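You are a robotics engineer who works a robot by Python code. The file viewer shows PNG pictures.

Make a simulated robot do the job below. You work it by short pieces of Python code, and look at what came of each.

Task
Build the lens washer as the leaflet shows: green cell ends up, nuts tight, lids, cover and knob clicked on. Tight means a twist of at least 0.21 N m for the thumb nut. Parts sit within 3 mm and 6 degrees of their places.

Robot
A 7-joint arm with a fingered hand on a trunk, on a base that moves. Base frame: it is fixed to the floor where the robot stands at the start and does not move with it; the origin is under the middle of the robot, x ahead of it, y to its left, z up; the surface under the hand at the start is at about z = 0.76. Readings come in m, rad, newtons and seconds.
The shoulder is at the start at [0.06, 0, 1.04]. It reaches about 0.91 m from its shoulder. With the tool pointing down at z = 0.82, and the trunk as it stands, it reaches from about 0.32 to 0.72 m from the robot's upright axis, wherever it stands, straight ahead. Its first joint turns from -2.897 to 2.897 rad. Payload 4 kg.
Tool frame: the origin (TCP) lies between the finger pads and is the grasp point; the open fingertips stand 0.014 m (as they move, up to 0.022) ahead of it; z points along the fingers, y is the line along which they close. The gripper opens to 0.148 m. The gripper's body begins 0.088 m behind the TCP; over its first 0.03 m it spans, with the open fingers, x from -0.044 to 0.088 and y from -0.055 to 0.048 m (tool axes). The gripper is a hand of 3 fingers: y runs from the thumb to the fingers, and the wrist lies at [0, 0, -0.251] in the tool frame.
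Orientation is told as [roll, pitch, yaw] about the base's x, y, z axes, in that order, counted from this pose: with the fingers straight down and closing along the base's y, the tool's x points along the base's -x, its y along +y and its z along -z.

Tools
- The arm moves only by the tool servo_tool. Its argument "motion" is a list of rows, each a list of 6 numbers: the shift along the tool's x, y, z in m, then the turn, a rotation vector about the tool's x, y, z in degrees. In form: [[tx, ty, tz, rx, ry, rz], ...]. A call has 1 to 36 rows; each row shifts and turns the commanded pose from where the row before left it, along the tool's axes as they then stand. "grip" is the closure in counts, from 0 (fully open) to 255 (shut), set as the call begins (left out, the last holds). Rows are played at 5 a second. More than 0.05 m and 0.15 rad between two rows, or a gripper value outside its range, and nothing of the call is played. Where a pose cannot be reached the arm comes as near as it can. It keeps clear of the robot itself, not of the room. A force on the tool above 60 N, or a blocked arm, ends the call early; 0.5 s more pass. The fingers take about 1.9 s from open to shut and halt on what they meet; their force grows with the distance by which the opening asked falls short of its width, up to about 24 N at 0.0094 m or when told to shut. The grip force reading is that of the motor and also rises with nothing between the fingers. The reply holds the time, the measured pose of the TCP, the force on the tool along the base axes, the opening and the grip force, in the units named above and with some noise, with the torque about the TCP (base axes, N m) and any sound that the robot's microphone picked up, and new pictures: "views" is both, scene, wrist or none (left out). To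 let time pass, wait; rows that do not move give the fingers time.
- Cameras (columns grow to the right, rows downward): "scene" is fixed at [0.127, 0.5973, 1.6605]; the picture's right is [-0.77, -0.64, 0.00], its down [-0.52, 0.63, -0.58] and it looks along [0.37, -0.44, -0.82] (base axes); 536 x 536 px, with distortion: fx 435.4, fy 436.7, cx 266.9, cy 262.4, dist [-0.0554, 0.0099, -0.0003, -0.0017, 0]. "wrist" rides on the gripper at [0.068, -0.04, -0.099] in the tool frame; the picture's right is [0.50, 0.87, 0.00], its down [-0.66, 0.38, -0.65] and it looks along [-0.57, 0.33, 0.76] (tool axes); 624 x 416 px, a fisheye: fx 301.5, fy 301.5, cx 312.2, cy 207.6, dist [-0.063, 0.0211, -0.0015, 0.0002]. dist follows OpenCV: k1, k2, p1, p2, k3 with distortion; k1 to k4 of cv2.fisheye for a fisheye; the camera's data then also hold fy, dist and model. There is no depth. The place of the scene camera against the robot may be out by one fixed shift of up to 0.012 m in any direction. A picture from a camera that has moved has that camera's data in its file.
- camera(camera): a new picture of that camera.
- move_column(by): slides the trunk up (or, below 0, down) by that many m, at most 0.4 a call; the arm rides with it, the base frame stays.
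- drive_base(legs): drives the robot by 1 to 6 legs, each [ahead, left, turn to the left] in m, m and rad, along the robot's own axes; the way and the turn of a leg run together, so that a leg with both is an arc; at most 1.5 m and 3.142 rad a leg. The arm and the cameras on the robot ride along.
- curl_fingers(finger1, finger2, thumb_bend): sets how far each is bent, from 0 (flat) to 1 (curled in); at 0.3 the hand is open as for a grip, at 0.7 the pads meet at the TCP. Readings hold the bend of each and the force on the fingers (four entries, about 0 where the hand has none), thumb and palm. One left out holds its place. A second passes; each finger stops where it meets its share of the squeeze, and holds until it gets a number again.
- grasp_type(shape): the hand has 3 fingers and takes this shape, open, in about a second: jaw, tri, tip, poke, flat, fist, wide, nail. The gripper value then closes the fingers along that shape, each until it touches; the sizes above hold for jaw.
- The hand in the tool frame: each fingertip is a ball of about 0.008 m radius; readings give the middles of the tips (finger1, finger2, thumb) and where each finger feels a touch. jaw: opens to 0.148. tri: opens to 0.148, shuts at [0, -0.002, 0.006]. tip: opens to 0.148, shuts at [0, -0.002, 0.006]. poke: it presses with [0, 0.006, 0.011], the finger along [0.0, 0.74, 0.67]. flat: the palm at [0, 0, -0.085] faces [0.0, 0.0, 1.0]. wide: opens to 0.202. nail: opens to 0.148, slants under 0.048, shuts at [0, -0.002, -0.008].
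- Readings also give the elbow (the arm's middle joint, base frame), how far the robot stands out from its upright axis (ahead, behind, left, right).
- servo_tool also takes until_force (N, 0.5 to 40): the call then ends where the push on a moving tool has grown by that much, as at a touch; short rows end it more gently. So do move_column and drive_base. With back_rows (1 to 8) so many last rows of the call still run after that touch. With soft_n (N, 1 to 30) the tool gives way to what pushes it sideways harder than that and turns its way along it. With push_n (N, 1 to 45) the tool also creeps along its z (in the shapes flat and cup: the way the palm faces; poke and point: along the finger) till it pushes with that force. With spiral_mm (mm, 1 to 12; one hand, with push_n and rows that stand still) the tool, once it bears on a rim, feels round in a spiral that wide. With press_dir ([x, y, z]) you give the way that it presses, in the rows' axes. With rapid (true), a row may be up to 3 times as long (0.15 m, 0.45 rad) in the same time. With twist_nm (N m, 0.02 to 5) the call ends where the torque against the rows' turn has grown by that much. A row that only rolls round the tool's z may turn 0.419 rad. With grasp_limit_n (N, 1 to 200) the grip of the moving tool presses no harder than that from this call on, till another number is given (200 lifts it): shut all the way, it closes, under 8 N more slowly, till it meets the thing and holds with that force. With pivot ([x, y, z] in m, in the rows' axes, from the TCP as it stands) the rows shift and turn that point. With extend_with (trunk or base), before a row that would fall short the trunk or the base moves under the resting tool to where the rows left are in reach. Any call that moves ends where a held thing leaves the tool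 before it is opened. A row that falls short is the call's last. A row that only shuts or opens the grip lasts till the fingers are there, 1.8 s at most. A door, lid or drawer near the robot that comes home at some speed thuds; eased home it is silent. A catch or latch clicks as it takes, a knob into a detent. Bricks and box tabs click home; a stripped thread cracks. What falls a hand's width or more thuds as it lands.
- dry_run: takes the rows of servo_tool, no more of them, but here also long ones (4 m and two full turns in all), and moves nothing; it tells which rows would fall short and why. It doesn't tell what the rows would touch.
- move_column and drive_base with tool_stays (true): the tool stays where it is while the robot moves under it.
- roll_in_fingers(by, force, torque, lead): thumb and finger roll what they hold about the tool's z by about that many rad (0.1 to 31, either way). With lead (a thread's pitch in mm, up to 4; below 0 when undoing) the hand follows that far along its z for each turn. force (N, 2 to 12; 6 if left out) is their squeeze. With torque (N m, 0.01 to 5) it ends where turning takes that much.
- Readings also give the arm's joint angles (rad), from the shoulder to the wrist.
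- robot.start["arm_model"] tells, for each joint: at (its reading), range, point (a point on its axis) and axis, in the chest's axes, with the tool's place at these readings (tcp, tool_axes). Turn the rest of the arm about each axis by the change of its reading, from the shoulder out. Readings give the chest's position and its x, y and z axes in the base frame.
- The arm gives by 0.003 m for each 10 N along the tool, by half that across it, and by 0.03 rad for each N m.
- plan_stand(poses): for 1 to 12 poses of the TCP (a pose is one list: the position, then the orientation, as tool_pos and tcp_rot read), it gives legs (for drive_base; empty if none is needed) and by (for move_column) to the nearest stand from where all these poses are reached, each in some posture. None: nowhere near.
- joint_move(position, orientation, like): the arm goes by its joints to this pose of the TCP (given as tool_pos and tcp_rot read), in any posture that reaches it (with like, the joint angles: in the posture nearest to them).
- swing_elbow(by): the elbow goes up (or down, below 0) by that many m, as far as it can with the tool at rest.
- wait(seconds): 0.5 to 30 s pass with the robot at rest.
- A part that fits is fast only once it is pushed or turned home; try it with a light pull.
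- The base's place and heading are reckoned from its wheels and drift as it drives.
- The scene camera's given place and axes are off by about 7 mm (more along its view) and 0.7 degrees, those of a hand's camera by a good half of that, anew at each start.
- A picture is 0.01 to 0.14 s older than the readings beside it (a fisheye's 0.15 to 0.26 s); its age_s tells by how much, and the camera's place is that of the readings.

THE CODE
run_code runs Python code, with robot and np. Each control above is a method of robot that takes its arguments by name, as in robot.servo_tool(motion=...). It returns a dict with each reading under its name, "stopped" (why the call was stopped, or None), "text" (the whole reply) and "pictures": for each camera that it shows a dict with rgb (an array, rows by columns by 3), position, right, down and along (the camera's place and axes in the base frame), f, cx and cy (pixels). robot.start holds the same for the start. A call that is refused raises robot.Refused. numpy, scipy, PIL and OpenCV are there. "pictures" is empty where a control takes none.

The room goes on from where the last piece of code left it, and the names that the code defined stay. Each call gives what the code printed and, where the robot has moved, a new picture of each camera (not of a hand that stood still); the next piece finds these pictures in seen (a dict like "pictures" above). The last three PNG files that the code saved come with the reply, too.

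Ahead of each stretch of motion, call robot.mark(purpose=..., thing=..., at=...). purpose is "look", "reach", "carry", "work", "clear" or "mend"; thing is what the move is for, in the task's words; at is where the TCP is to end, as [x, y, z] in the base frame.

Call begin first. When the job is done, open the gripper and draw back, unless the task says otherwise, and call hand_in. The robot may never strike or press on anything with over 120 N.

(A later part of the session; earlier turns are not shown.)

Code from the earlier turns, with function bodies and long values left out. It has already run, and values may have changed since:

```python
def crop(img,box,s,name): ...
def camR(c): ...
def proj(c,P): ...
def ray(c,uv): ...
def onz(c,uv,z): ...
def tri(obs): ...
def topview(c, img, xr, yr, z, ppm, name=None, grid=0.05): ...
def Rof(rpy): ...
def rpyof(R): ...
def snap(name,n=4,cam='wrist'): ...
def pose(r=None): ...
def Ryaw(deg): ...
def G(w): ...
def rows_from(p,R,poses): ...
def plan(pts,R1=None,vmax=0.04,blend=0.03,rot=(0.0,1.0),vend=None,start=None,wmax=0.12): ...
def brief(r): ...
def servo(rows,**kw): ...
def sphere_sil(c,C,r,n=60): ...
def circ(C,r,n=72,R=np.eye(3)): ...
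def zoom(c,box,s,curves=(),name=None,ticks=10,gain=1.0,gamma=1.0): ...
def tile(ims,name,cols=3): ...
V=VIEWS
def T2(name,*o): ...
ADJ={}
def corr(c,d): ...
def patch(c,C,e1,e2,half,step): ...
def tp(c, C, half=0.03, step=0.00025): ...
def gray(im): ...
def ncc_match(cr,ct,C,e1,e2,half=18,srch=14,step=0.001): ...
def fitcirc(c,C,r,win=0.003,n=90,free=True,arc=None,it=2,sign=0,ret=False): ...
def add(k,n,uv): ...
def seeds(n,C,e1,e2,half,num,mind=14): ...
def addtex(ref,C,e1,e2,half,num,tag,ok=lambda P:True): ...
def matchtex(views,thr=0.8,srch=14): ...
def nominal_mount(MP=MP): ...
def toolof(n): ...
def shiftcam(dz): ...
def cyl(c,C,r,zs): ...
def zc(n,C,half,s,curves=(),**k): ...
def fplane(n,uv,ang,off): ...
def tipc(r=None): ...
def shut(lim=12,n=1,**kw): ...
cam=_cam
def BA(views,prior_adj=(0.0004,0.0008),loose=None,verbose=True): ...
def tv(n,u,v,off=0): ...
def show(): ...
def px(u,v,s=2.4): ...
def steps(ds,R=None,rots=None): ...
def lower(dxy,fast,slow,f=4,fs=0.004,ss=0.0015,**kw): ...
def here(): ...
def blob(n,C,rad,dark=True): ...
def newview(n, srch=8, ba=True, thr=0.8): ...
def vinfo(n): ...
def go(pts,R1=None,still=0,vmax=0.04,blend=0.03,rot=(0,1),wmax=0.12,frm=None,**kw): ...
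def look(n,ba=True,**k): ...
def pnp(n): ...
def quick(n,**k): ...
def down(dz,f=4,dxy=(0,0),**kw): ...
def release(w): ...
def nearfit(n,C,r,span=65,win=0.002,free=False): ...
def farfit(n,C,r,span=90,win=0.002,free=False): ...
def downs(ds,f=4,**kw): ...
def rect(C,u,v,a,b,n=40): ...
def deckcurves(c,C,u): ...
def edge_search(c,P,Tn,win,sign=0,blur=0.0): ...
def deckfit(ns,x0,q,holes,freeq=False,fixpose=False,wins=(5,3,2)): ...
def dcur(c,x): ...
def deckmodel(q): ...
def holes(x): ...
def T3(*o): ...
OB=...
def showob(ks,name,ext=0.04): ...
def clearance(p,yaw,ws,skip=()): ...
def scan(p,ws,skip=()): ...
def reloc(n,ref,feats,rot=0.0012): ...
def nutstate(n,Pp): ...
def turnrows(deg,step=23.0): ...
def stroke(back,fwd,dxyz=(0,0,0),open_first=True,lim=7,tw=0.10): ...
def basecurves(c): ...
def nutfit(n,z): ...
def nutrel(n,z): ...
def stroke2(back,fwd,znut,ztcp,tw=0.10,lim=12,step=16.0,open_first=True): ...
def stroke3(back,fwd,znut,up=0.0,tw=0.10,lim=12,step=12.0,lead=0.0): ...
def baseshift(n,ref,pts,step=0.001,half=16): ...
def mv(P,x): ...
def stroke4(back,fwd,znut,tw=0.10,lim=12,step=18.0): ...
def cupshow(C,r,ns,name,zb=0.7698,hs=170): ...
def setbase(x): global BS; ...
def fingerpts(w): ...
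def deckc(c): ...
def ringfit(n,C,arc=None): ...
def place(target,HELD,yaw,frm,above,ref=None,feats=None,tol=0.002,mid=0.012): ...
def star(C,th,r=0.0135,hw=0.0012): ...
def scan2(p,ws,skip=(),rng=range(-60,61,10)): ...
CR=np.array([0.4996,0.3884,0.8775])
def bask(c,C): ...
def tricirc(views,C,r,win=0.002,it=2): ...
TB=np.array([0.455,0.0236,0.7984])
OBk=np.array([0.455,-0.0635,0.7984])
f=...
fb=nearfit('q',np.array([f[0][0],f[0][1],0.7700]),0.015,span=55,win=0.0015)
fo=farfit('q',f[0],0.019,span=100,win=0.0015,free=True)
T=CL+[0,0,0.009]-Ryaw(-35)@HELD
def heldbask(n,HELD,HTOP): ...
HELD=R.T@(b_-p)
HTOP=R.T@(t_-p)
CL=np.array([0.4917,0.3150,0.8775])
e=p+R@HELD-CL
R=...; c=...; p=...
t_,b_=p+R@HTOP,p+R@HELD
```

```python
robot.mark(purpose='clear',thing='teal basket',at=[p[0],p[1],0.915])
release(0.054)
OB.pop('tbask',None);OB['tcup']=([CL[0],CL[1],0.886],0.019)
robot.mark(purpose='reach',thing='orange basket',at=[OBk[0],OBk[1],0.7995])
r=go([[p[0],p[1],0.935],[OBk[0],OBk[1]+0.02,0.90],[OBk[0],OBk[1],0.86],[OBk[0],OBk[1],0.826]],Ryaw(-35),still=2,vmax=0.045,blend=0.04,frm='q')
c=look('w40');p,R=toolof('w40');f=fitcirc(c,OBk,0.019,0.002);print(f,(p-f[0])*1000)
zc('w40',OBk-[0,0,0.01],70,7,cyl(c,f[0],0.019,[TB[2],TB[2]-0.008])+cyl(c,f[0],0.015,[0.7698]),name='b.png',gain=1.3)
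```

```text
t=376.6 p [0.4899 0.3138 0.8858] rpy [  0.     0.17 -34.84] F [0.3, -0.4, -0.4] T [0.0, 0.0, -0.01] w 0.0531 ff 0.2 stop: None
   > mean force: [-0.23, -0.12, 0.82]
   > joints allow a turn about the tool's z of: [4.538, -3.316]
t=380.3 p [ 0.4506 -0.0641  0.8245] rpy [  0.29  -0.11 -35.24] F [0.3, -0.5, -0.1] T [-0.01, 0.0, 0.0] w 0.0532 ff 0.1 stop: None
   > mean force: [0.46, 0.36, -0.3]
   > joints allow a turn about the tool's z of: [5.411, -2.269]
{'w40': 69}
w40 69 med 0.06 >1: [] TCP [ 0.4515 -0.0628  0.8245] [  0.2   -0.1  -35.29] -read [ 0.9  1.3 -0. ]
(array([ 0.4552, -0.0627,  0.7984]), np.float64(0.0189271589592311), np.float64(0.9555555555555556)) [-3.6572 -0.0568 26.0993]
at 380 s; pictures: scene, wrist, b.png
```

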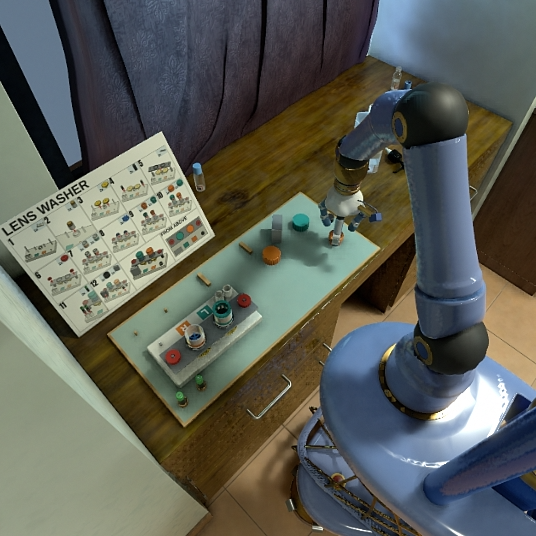

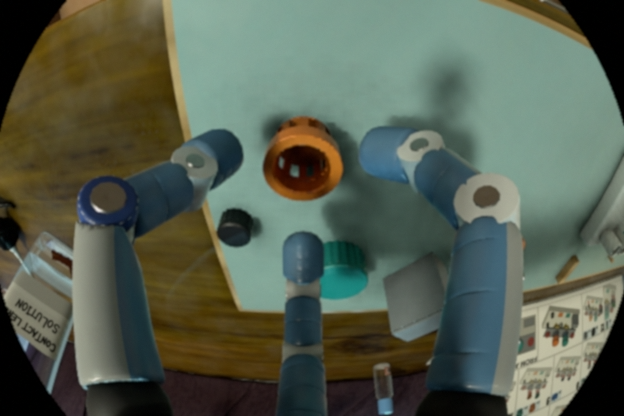

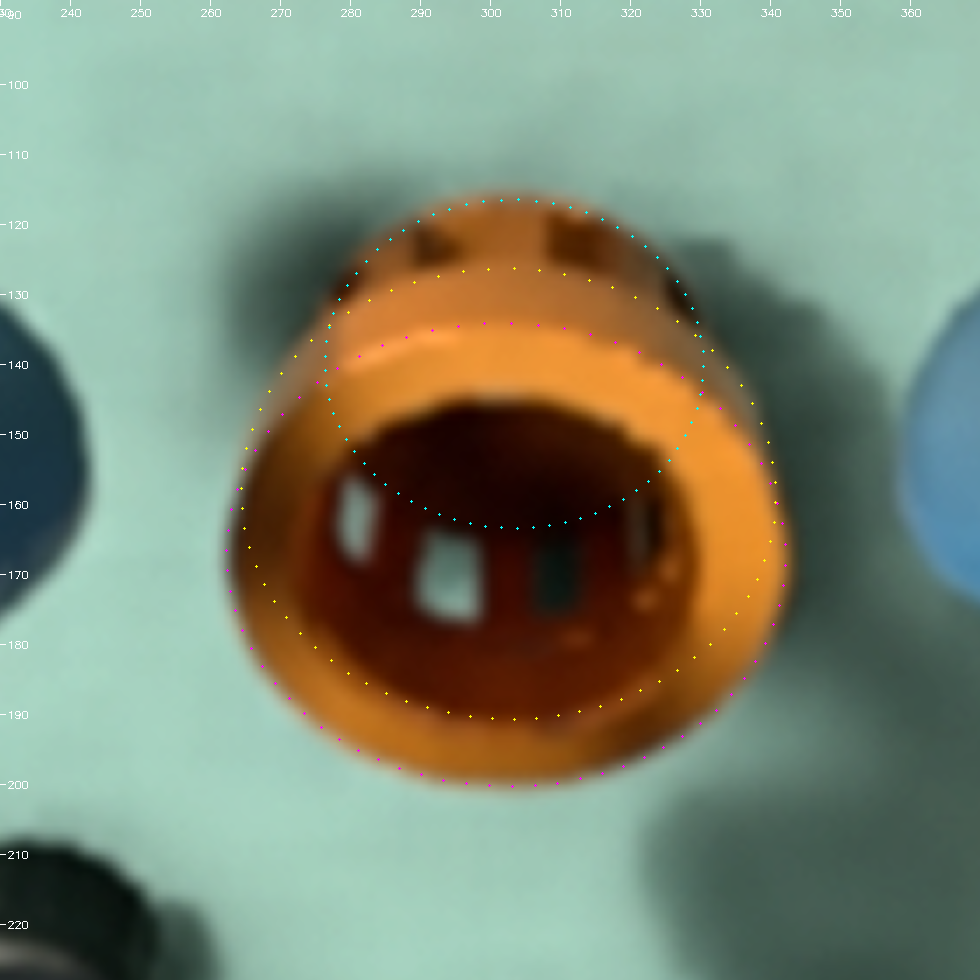

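```python
OBk=f[0].copy()
r=servo(steps([[0.0024,-0.0007,-0.006],[0,0,-0.009],[0,0,-0.0065],[0,0,-0.003]],R)+[[0]*6]*2)
c=quick('q');p,R=toolof('q');f=fitcirc(c,OBk,0.019,0.002);print(f,(p-f[0])*1000)
if abs(p-f[0])[:2].max()<0.0028 and 0.7985<p[2]<0.8012:
    r=shut(6,n=2)
    c=quick('q');p,R=toolof('q');f=fitcirc(c,f[0],0.0135,0.002);print(f,(p-f[0])*1000)
zc('q',OBk-[0,0,0.008],75,7,cyl(c,f[0],0.019,[TB[2],TB[2]-0.008])+cyl(c,f[0],0.015,[0.7698]),name='b.png',gain=1.3)
```

```text
t=381.6 p [ 0.453  -0.0662  0.8012] rpy [  0.29  -0.11 -35.24] F [1.0, -0.4, -0.1] T [-0.01, -0.03, 0.0] w 0.0532 ff 0.0 stop: None
   > mean force: [0.05, -0.86, -0.44]
   > joints allow a turn about the tool's z of: [5.411, -2.269]
{'q': 65}
q 65 med 0.07 >1: ['M122', 'M27'] TCP [ 0.4551 -0.0649  0.8009] [  0.17  -0.12 -35.3 ] -read [ 2.1  1.3 -0.3]
(array([ 0.4552, -0.0631,  0.7984]), np.float64(0.019082858888930618), np.float64(0.9333333333333333)) [-0.0848 -1.7891  2.5216]
t=383.1 p [ 0.4531 -0.0662  0.8013] rpy [  0.29  -0.11 -35.24] F [-0.5, 0.3, 0.0] T [-0.01, 0.0, 0.01] w 0.0335 ff 6.3 stop: None
   > mean force: [-0.03, -0.01, 0.12]
   > touch: [[0.0172, 0.0111, 0.0052], [-0.0173, 0.0105, 0.0051], [0.0011, -0.0163, 0.0058]]
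   > joints allow a turn about the tool's z of: [5.411, -2.269]
[[0.0227, 0.0128, 0.0058], [-0.0213, 0.0128, 0.0051], [0.0003, -0.0217, 0.0065]] [5.4, 5.0, 0.1, 0.0, 5.1, 0.0] (array([0.0007, 0.0026, 0.0058]), np.float64(0.024265471002780217))
{'q': 62}
q 62 med 0.08 >1: [] TCP [ 0.455  -0.0646  0.8007] [  0.15  -0.13 -35.27] -read [ 1.9  1.6 -0.6]
(array([ 0.4568, -0.0616,  0.7984]), np.float64(0.013353154970331885), np.float64(0.8444444444444444)) [-1.8244 -3.0049  2.3389]
at 383 s; pictures: scene, wrist, b.png
```

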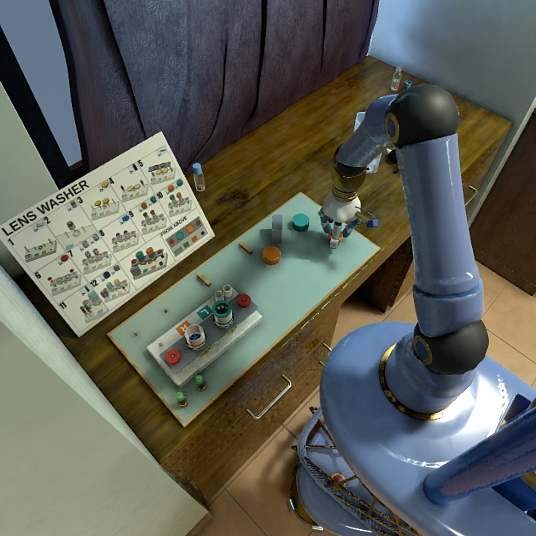

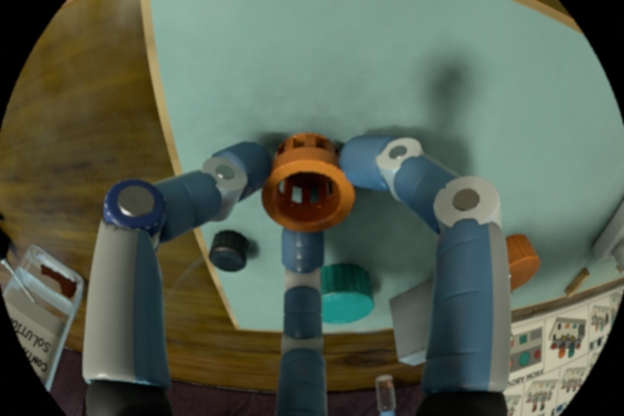

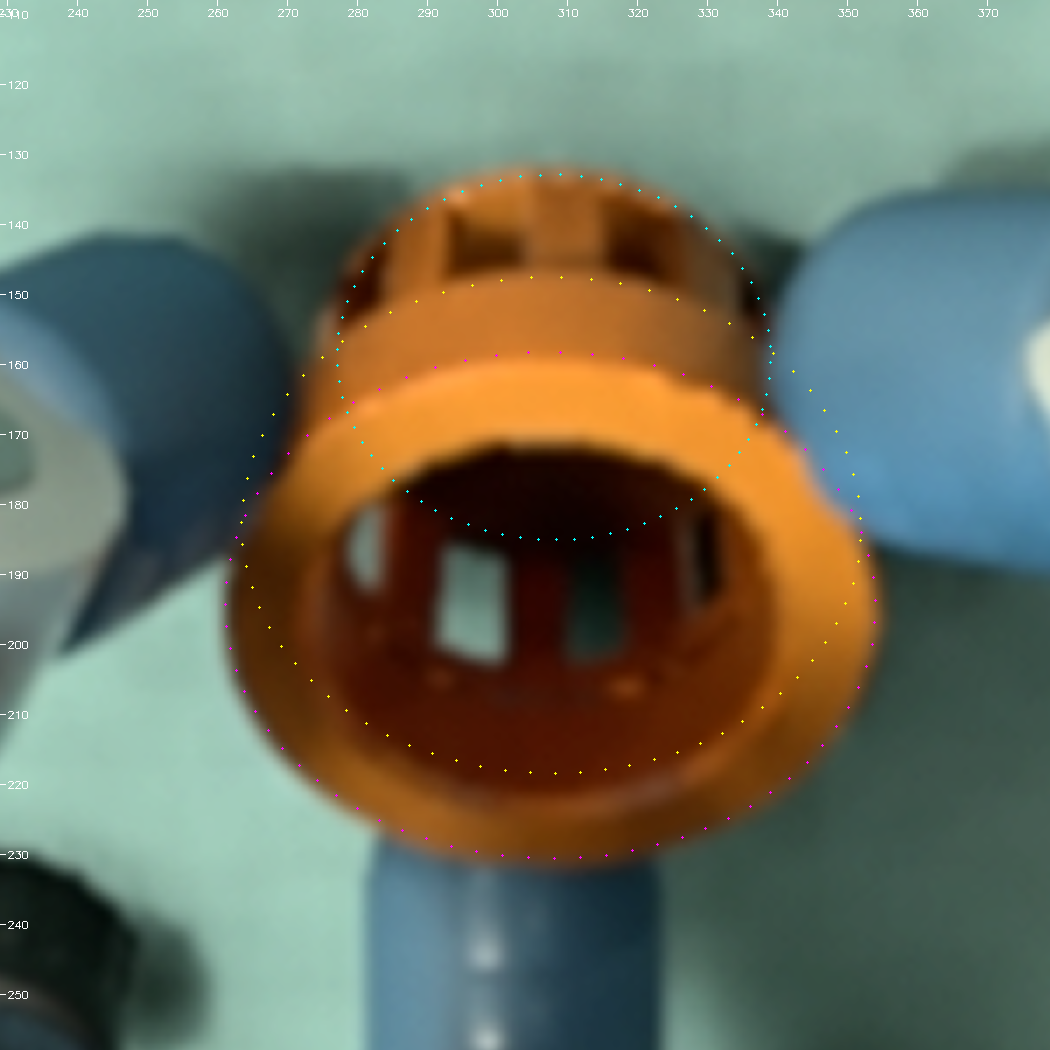

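```python
HTOP=R.T@(f[0]-p);HELD=HTOP+[0.0004,0,0.0284];print(HELD,HTOP)
T=CR+[0,0,0.009]-Ryaw(-35)@HELD;print(T)
robot.mark(purpose='carry',thing='orange basket',at=[T[0],T[1],0.888])
r=go([[p[0],p[1],0.925],[T[0],T[1],0.942],T],Ryaw(-35),still=2,vmax=0.045,blend=0.06,frm='q',grasp_limit_n=8)
c=look('w41');p,R=toolof('w41')
t_,b_=heldbask('w41',HELD,HTOP);print((b_-CR)*1000,(t_-b_)*1000)
print(nearfit('w41',CR,0.0163,span=60,win=0.001))
BL=np.array([CL[0],CL[1],0.8855]);print(fitcirc(c,BL,0.0135,0.002))
zc('w41',b_,80,6,cyl(c,b_,0.015,[b_[2]])+cyl(c,CR,0.0163,[CR[2]])+cyl(c,CR,0.0187,[CR[2],0.843])+cyl(c,t_,0.019,[t_[2]]),name='b.png',gain=1.3)
```

```text
[0.0007 0.0035 0.0307] [0.0003 0.0035 0.0023]
[0.4981 0.3852 0.9172]
t=387.7 p [0.4979 0.3851 0.9185] rpy [  0.     0.06 -34.66] F [-0.2, 0.5, -0.6] T [0.01, 0.0, 0.05] w 0.033 ff 7.6 stop: None
   > mean force: [0.11, -0.04, -0.55]
   > touch: [[0.0171, 0.0118, 0.0055], [-0.0153, 0.0123, 0.0055], [0.0012, -0.0142, 0.0052]]
   > joints allow a turn about the tool's z of: [4.363, -3.316]
{'w41': 99}
w41 99 med 0.07 >1: [] TCP [0.4983 0.3841 0.9187] [  0.1    0.12 -34.9 ] -read [ 0.4 -1.   0.2]
top [-0.0001  0.0045  0.0023] 0.0133 0.7111111111111111 bottom [0.0006 0.0036 0.0307] 0.875
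[ 0.1585 -0.8999 10.4964] [ 1.1875  0.2402 28.399 ]
(array([0.4995, 0.3869, 0.8775]), 0.0163, np.float64(0.85))
(array([0.4917, 0.3124, 0.8855]), np.float64(0.013160487593613261), np.float64(0.6))
at 388 s; pictures: scene, wrist, b.png
```

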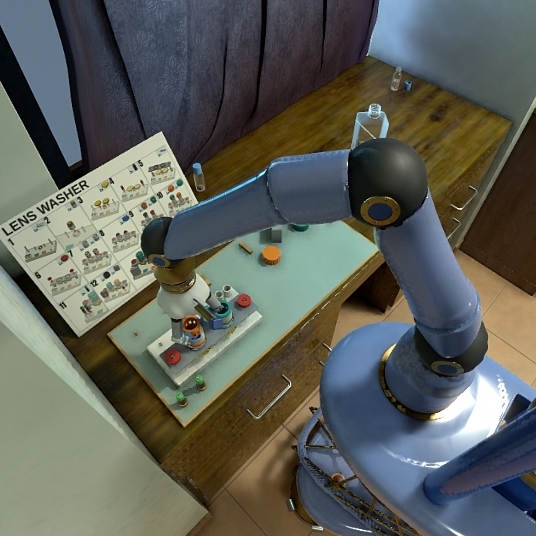

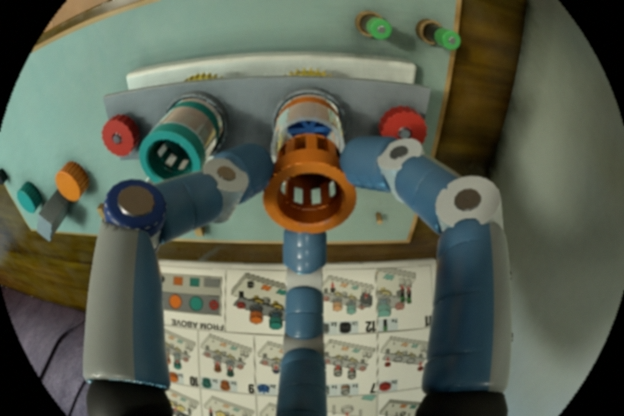

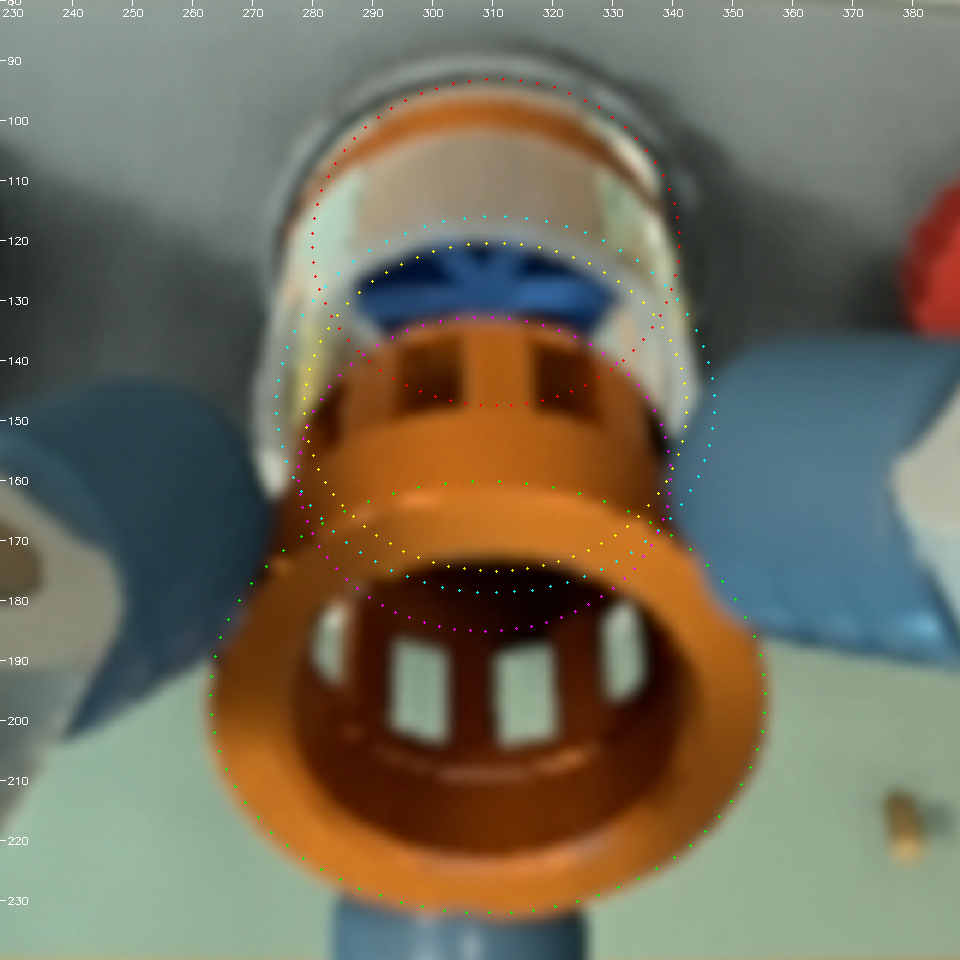

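```python
HELD=R.T@(b_-p);HTOP=R.T@(t_-p)
r=servo(steps([[-0.0002,-0.0002,-0.003],[0,0,-0.003],[0,0,-0.002]],R)+[[0]*6]*2)
c=quick('q');p,R=toolof('q');fc=nearfit('q',CR,0.0163,span=60,win=0.0012);fo=nearfit('q',CR,0.0187,span=85,win=0.0015);print(fc,fo)
e=p+R@HELD-fc[0];print(e*1000,(p+R@HTOP-fc[0])*1000)
t_,b_=p+R@HTOP,p+R@HELD
zc('q',b_,80,6,cyl(c,b_,0.015,[b_[2]])+cyl(c,fc[0],0.0163,[CR[2]])+cyl(c,fc[0],0.0187,[CR[2],0.843])+cyl(c,t_,0.019,[t_[2]]),name='a.png',gain=1.3)
if np.linalg.norm(e[:2])<0.001 and fc[2]>0.6:
    r=downs([[0,0,-0.002]]*2+[[0,0,-0.004]]*3+[[0,0,-0.002]]*2+[[0,0,-0.001]]*4,f=2.5)
    c=quick('q');p,R=toolof('q');print((p+R@HTOP-CR)*1000)
    t_,b_=p+R@HTOP,p+R@HELD
    zc('q',b_,80,6,cyl(c,CR,0.0187,[CR[2],0.843])+cyl(c,t_,0.019,[t_[2]]),name='b.png',gain=1.3)
```

```text
t=388.7 p [0.4983 0.3834 0.9089] rpy [  0.     0.06 -34.66] F [0.0, -0.4, -0.3] T [-0.03, 0.0, 0.01] w 0.033 ff 7.9 stop: None
   > mean force: [0.06, -0.06, 0.36]
   > touch: [[0.0177, 0.0115, 0.005], [-0.0153, 0.0125, 0.0051], [0.0011, -0.0149, 0.0051]]
   > joints allow a turn about the tool's z of: [4.363, -3.316]
{'q': 99}
q 98 med 0.07 >1: [] TCP [0.4989 0.3855 0.9093] [ -0.02   0.04 -34.74] -read [0.6 2.1 0.4]
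(array([0.4997, 0.3888, 0.8775]), 0.0163, np.float64(0.725)) (array([0.4999, 0.3887, 0.8775]), 0.0187, np.float64(0.55))
[0.6833 0.0839 1.0714] [ 1.8714  0.4034 29.4696]
t=391.7 p [0.4964 0.3866 0.8869] rpy [  0.     0.06 -34.66] F [0.3, -0.6, 1.0] T [-0.03, 0.0, -0.02] w 0.0332 ff 7.8 stop: stopped in row 11: the force on the tool changed by as much as was asked; the commanded pose now lies on the row's line, as far along as the tool got
   > touch: [[0.0172, 0.012, 0.0053], [-0.017, 0.0111, 0.0045], [0.0011, -0.0148, 0.0063]]
   > joints allow a turn about the tool's z of: [4.363, -3.316]
   > stopped in row 11: the force on the tool changed by as much as was asked; the commanded pose now lies on the row's line, as far along as the tool got
here [0.4976 0.3873 0.8872] [[0.0217, 0.0126, 0.0047], [-0.0217, 0.0129, 0.0053], [0.0004, -0.021, 0.0065]]
{'q': 86}
q 86 med 0.07 >1: [] TCP [0.4981 0.3864 0.8867] [  0.05   0.02 -34.66] -read [ 1.7 -0.2 -0.2]
[1.1456 1.5818 6.8776]
at 392 s; pictures: scene, wrist, a.png, b.png
```

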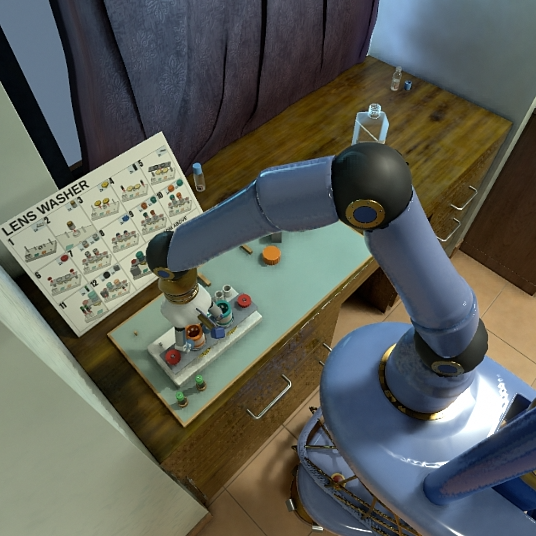

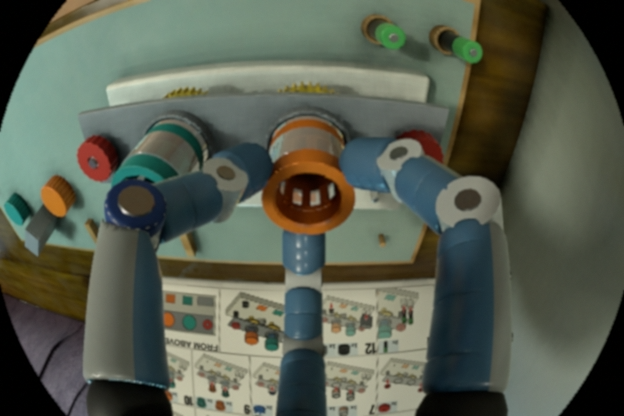

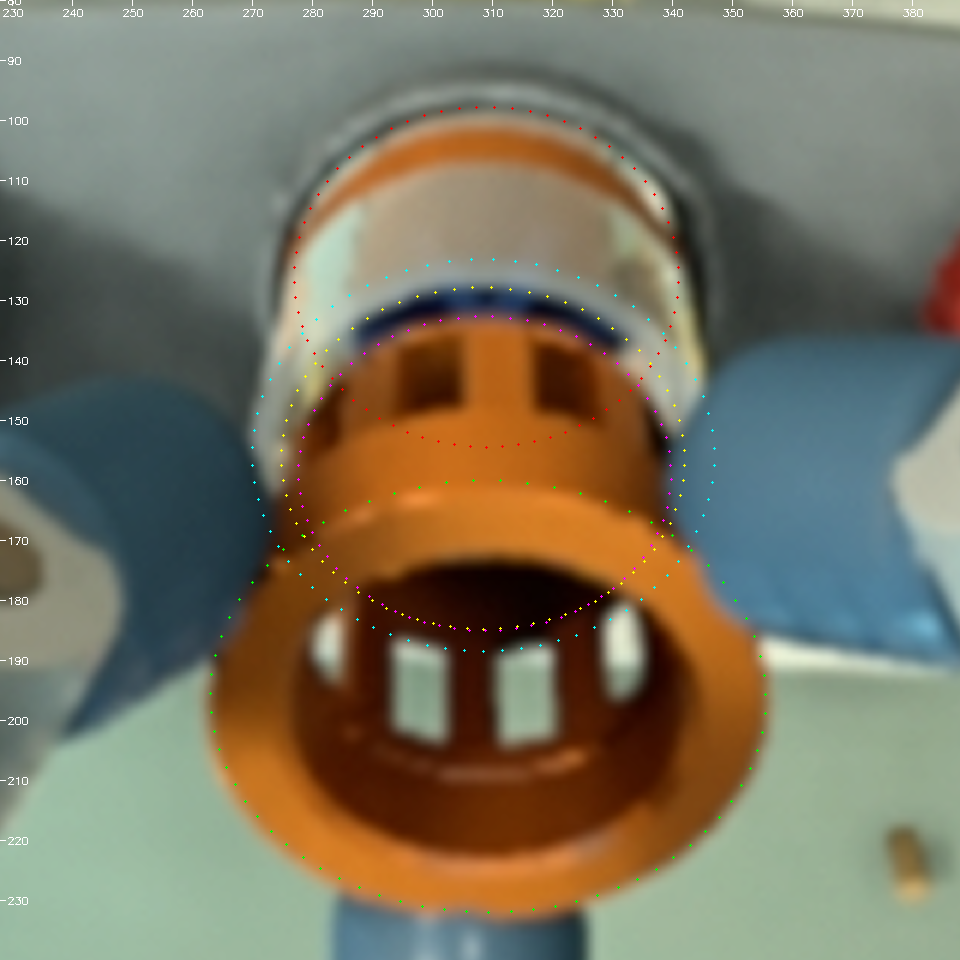

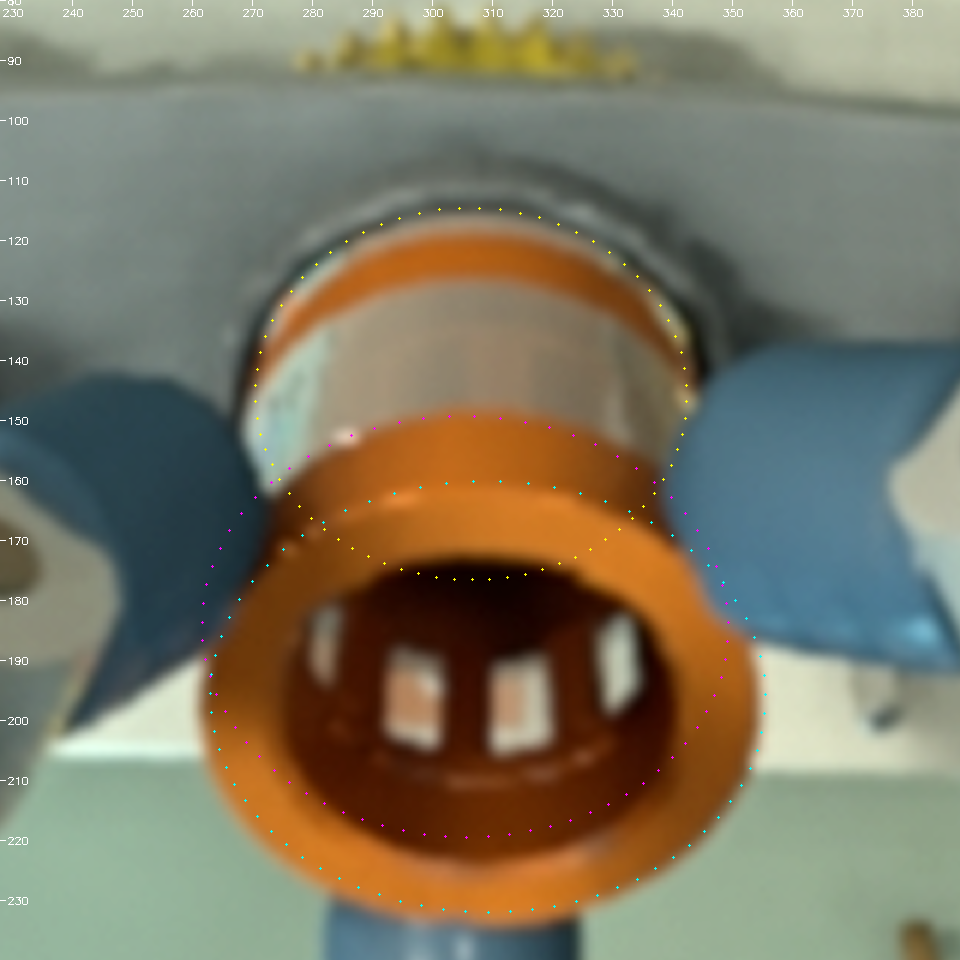

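```python
V['g4']=V['q'];ADJ['g4']=ADJ['q'].copy()
TL,e=tricirc(['w3','w4','w20','w38','w40','g2','g3'],[0.559,-0.0495,0.792],0.0222);print(TL,e)
OL,e=tricirc(['w14','w29','g1','w38','g3','w32'],[0.55,0.086,0.792],0.0222);print(OL,e)
for n in('w4','w38','g2','w20'): print(n,farfit(n,TL,0.0222,span=90,free=True))
for n in('w29','g1','w38'): print(n,farfit(n,OL,0.0222,span=90,free=True))
def lid(c,C): return cyl(c,C,0.0222,[C[2],0.7698])
tile([zc(n,C-[0,0,0.01],h,250/h,lid(cam(n),C),gain=1.3) for n,C,h in(('w4',TL,60),('w20',TL,55),('g2',TL,65),('w29',OL,65),('g1',OL,70),('g3',OL,55))],'a.png',3)
scan2([TL[0],TL[1],0.791],[0.042,0.06],('tlid','obask'),range(-90,31,10))
scan2([OL[0],OL[1],0.791],[0.042,0.06],('olid','obask'),range(-90,31,10))
```

```text
[ 0.5602 -0.0496  0.7921] 2.0
[0.5503 0.085  0.7923] 1.9
w4 (array([ 0.5614, -0.0504,  0.7921]), np.float64(0.020472509979455534), np.float64(0.575))
w38 (array([ 0.5603, -0.05  ,  0.7921]), np.float64(0.022552473225194127), np.float64(0.55))
g2 (array([ 0.5607, -0.0501,  0.7921]), np.float64(0.022266816826334697), np.float64(0.6))
w20 (array([ 0.5597, -0.0501,  0.7921]), np.float64(0.022104756108034782), np.float64(0.6))
w29 (array([0.5519, 0.0837, 0.7923]), np.float64(0.02226570312213625), np.float64(0.85))
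g1 (array([0.5512, 0.0839, 0.7923]), np.float64(0.021431502313474737), np.float64(0.75))
w38 (array([0.5503, 0.0849, 0.7923]), np.float64(0.02204855871554345), np.float64(0.6))
-90:-11cover -80:-8cover -70:-2cover -60:5cover -50:13cover -40:21knob -30:21knob -20:24cover -10:17cover 0:9cover 10:0cover 20:-9cover 30:-11cover
-90:-13cover -80:-9cover -70:-0cover -60:8cover -50:16cover -40:23cover -30:26cover -20:18cover -10:9cover 0:-0cover 10:-9cover 20:-12cover 30:-13cover
at 392 s; pictures: a.png
```

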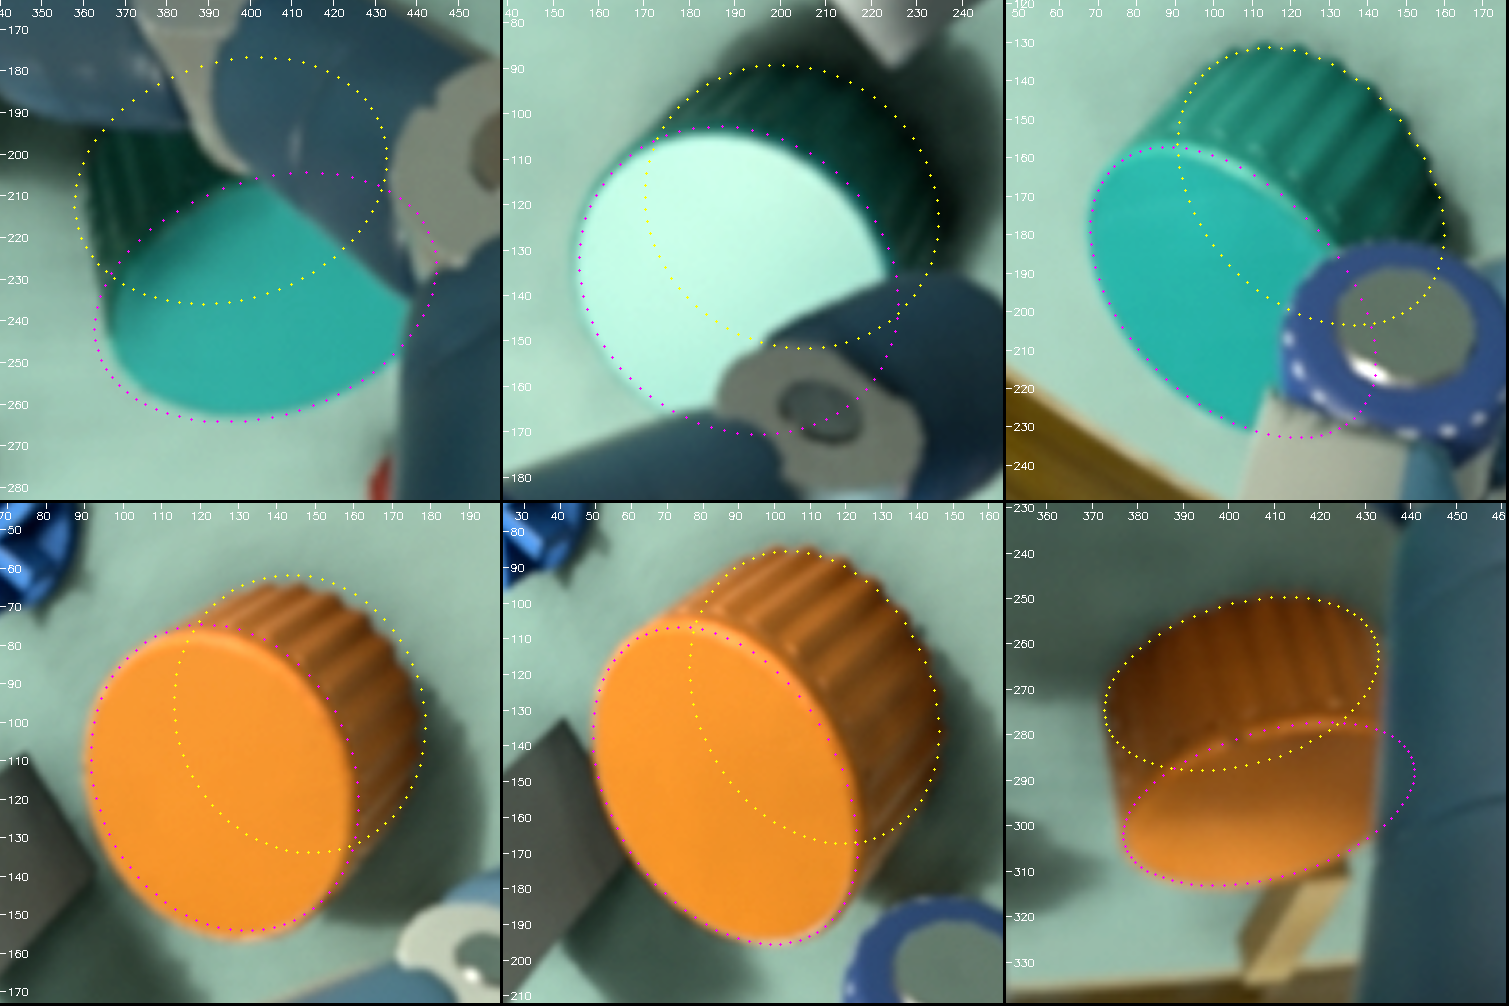

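```python
TL=np.array([0.5602,-0.0498,0.792]);OL=np.array([0.5506,0.0848,0.792])
robot.mark(purpose='clear',thing='orange basket',at=[p[0],p[1],0.915])
release(0.061)
OB.pop('obask',None);OB['ocup']=([CR[0],CR[1],0.886],0.019)
T=TL-Ryaw(-33)@np.array([0,0.0008,0])
robot.mark(purpose='reach',thing='teal lid',at=[T[0],T[1],0.790])
r=go([[p[0],p[1],0.94],[T[0],T[1]+0.01,0.91],[T[0],T[1],0.86],[T[0],T[1],0.82]],Ryaw(-33),still=2,vmax=0.047,blend=0.04,frm='q')
c=look('w42');p,R=toolof('w42');f=fitcirc(c,TL,0.022,0.002);print(f,(p-f[0])*1000,farfit('w42',TL,0.022,span=100,free=True),nearfit('w42',np.r_[TL[:2],0.77],0.0222,span=70))
zc('w42',TL-[0,0,0.01],70,7,lid(c,f[0]),name='b.png',gain=1.3)
```

```text
t=393.1 p [0.4964 0.3867 0.8865] rpy [  0.     0.06 -34.66] F [-1.1, -0.7, 0.1] T [-0.01, 0.02, 0.04] w 0.0618 ff 0.0 stop: None
   > mean force: [0.02, -0.14, 0.86]
   > joints allow a turn about the tool's z of: [4.363, -3.316]
t=397.0 p [ 0.5583 -0.0534  0.8191] rpy [ -0.17   0.4  -33.06] F [0.2, -0.2, -0.2] T [-0.01, 0.02, -0.01] w 0.0619 ff 0.0 stop: None
   > mean force: [-0.16, 0.02, -0.43]
   > joints allow a turn about the tool's z of: [5.236, -2.269]
{'w42': 69}
w42 69 med 0.05 >1: [] TCP [ 0.5589 -0.0525  0.8185] [ -0.18   0.43 -33.26] -read [ 0.6  0.9 -0.6]
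(array([ 0.5596, -0.0497,  0.792 ]), np.float64(0.02248210587141837), np.float64(0.8555555555555555)) [-0.7758 -2.8018 26.5465] (array([ 0.5598, -0.0499,  0.792 ]), np.float64(0.02229240959384295), np.float64(0.9)) (array([ 0.5596, -0.0495,  0.77  ]), 0.0222, np.float64(0.625))
at 397 s; pictures: scene, wrist, b.png
```

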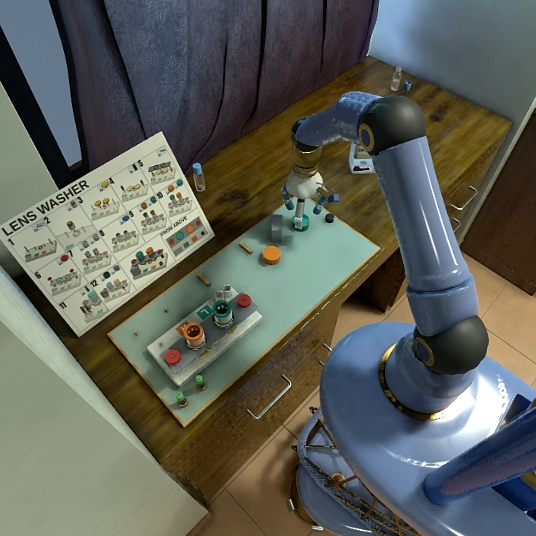

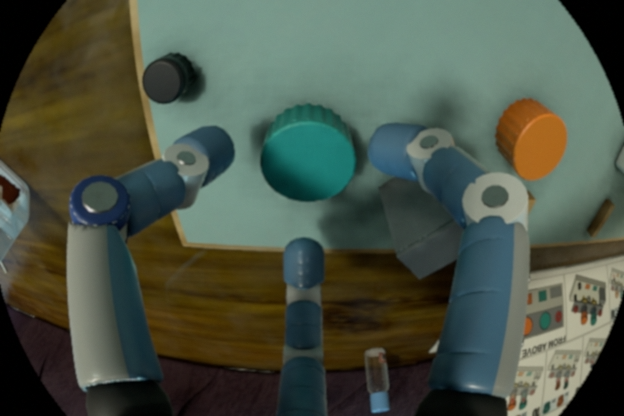

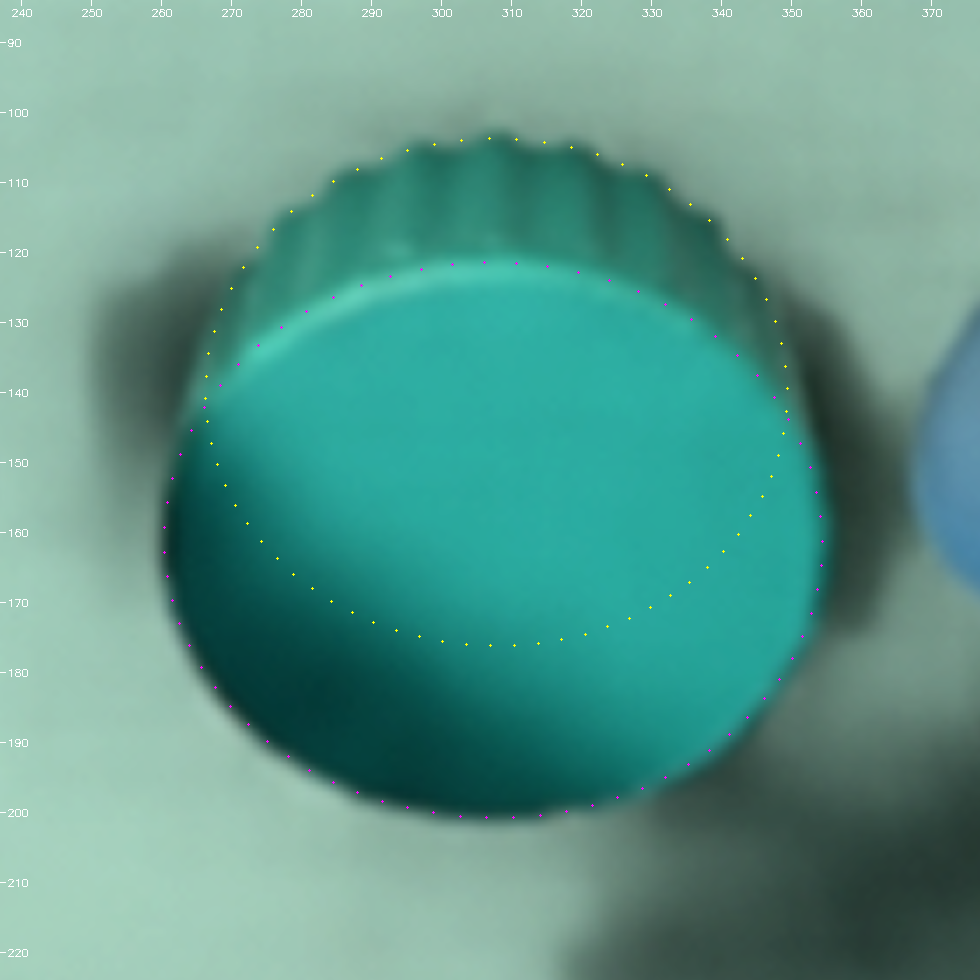

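```python
TL=np.array([0.5597,-0.0497,0.792])
r=servo(steps([[0.0004,0.0018,-0.007],[0,0,-0.010],[0,0,-0.0075],[0,0,-0.003]],R)+[[0]*6]*2)
c=quick('q');p,R=toolof('q');f=fitcirc(c,TL,0.0223,0.002);print(f,(p-f[0])*1000)
def heldlid(n,Ct,Cb):
    c=cam(n);p,R=toolof(n)
    ft=farfit(n,Ct,0.0223,span=100,win=0.0015,free=True);fb=nearfit(n,Cb,0.0222,span=45,win=0.0015)
    print('top',R.T@(ft[0]-p),round(ft[1],4),ft[2],'bottom',R.T@(fb[0]-p),fb[2]);return ft[0],fb[0]
if abs(p-f[0])[:2].max()<0.0028 and 0.789<p[2]<0.7925:
    r=shut(7,n=2)
    c=quick('q');p,R=toolof('q');t_,b_=heldlid('q',f[0],np.r_[f[0][:2],0.77])
    zc('q',TL-[0,0,0.008],80,6,cyl(c,t_,0.0223,[t_[2]])+cyl(c,b_,0.0222,[b_[2]]),name='b.png',gain=1.3)
```

```text
t=398.3 p [ 0.5583 -0.0515  0.7913] rpy [ -0.17   0.4  -33.06] F [-0.6, 0.2, -0.4] T [-0.03, 0.02, 0.02] w 0.0619 ff 0.3 stop: None
   > mean force: [0.04, 0.14, -0.37]
   > joints allow a turn about the tool's z of: [5.236, -2.269]
{'q': 45}
q 45 med 0.07 >1: [] TCP [ 0.5592 -0.0507  0.7915] [ -0.19   0.4  -33.19] -read [0.9 0.8 0.2]
(array([ 0.5599, -0.0498,  0.792 ]), np.float64(0.02255926253431937), np.float64(0.8333333333333334)) [-0.6886 -0.8375 -0.5272]
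t=400.0 p [ 0.5583 -0.0515  0.7913] rpy [ -0.17   0.4  -33.06] F [0.4, -0.6, 0.7] T [0.0, -0.02, 0.01] w 0.0416 ff 6.9 stop: None
   > mean force: [-0.08, -0.11, 0.09]
   > touch: [[0.0199, 0.0131, 0.0046], [-0.0203, 0.012, 0.0048], [-0.0009, -0.0202, 0.005]]
   > joints allow a turn about the tool's z of: [5.236, -2.269]
[[0.0249, 0.0156, 0.0056], [-0.0253, 0.015, 0.0044], [-0.0002, -0.0256, 0.0051]] [5.6, 6.1, 0.0, 0.0, 5.9, 0.1] (array([-0.    ,  0.0026,  0.005 ]), np.float64(0.028153346233464542))
{'q': 44}
q 44 med 0.07 >1: [] TCP [ 0.5591 -0.0505  0.7917] [ -0.19   0.36 -33.18] -read [0.8 1.  0.4]
top [-0.0011  0.0033 -0.0003] 0.0224 0.975 bottom [-0.0003  0.0031  0.0217] 0.7
at 400 s; pictures: scene, wrist, b.png
```

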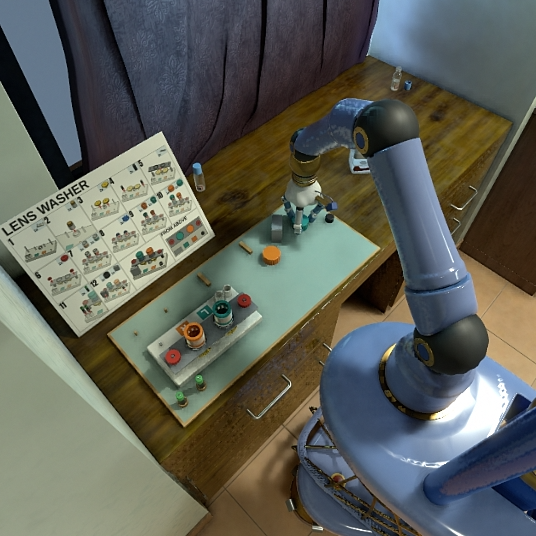

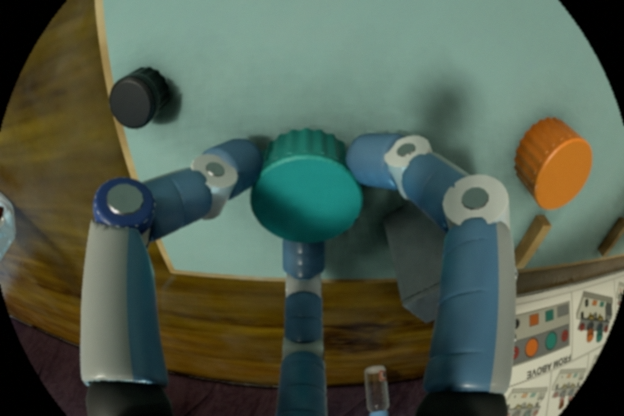

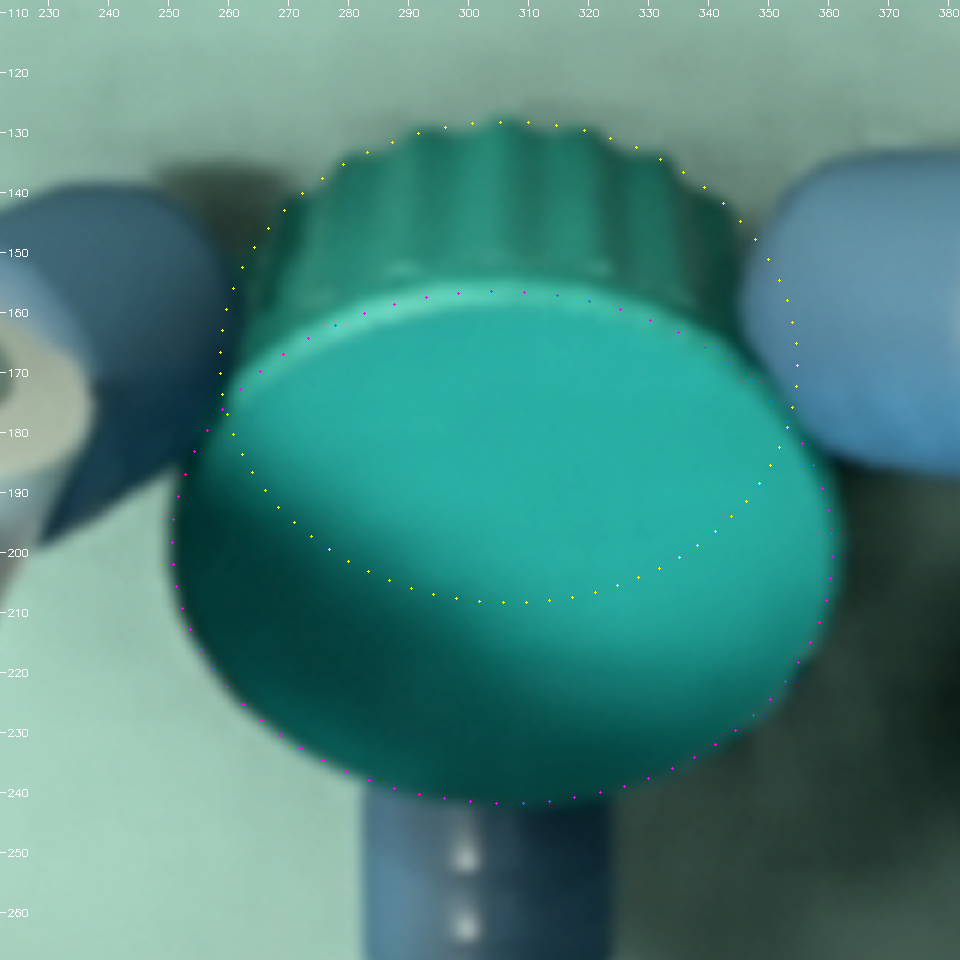

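```python
V['g5']=V['q'];ADJ['g5']=ADJ['q'].copy()
HTOP=R.T@(t_-p);HELD=R.T@(b_-p);Rg=R.copy()
BL=np.array([CL[0]+0.0005,CL[1],0.8855]);BR=np.array([CR[0]+0.0005,CR[1]+0.0005,0.8855])
T=BL+[0,0,0.009]-Ryaw(-33)@HELD;print(T)
robot.mark(purpose='carry',thing='teal lid',at=[T[0],T[1],0.888])
r=go([[p[0],p[1],0.925],[T[0],T[1],0.94],T],Rg,still=2,vmax=0.045,blend=0.06,frm='q',grasp_limit_n=14)
c=look('w43');p,R=toolof('w43')
t_,b_=heldlid('w43',p+R@HTOP,p+R@HELD);print((b_-BL)*1000,(t_-b_)*1000)
print(nearfit('w43',BL,0.019,span=60,win=0.0012),nearfit('w43',BL-[0,0,0.008],0.019,span=70,win=0.0012),fitcirc(c,BR,0.0135,0.002))
zc('w43',b_,80,6,cyl(c,b_,0.0222,[b_[2]])+cyl(c,BL,0.019,[BL[2],BL[2]-0.008])+cyl(c,CL,0.0187,[0.843])+cyl(c,t_,0.0223,[t_[2]]),name='b.png',gain=1.3)
```

```text
[0.4902 0.3126 0.9162]
t=403.7 p [0.4904 0.3126 0.9165] rpy [ -0.23   0.17 -33.17] F [-0.4, 0.4, -0.3] T [0.0, -0.01, 0.01] w 0.0413 ff 14.1 stop: None
   > mean force: [0.06, 0.17, -0.18]
   > touch: [[0.0195, 0.013, 0.0051], [-0.0208, 0.0119, 0.0048], [-0.0013, -0.0193, 0.0049]]
   > joints allow a turn about the tool's z of: [4.538, -3.316]
{'w43': 82}
w43 82 med 0.06 >1: [] TCP [0.4909 0.3133 0.9169] [ -0.26   0.21 -33.13] -read [0.5 0.7 0.4]
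top [-0.0014  0.0037 -0.0003] 0.0228 0.725 bottom [0.0001 0.003  0.0217] 0.65
[0.1479 0.7537 9.6635] [ 1.7548 -0.2357 22.002 ]
(array([0.4934, 0.3152, 0.8855]), 0.019, np.float64(0.4)) (array([0.4926, 0.3149, 0.8775]), 0.019, np.float64(0.875)) (array([0.4997, 0.3908, 0.8855]), np.float64(0.012879239117949097), np.float64(0.28888888888888886))
at 404 s; pictures: scene, wrist, b.png
```

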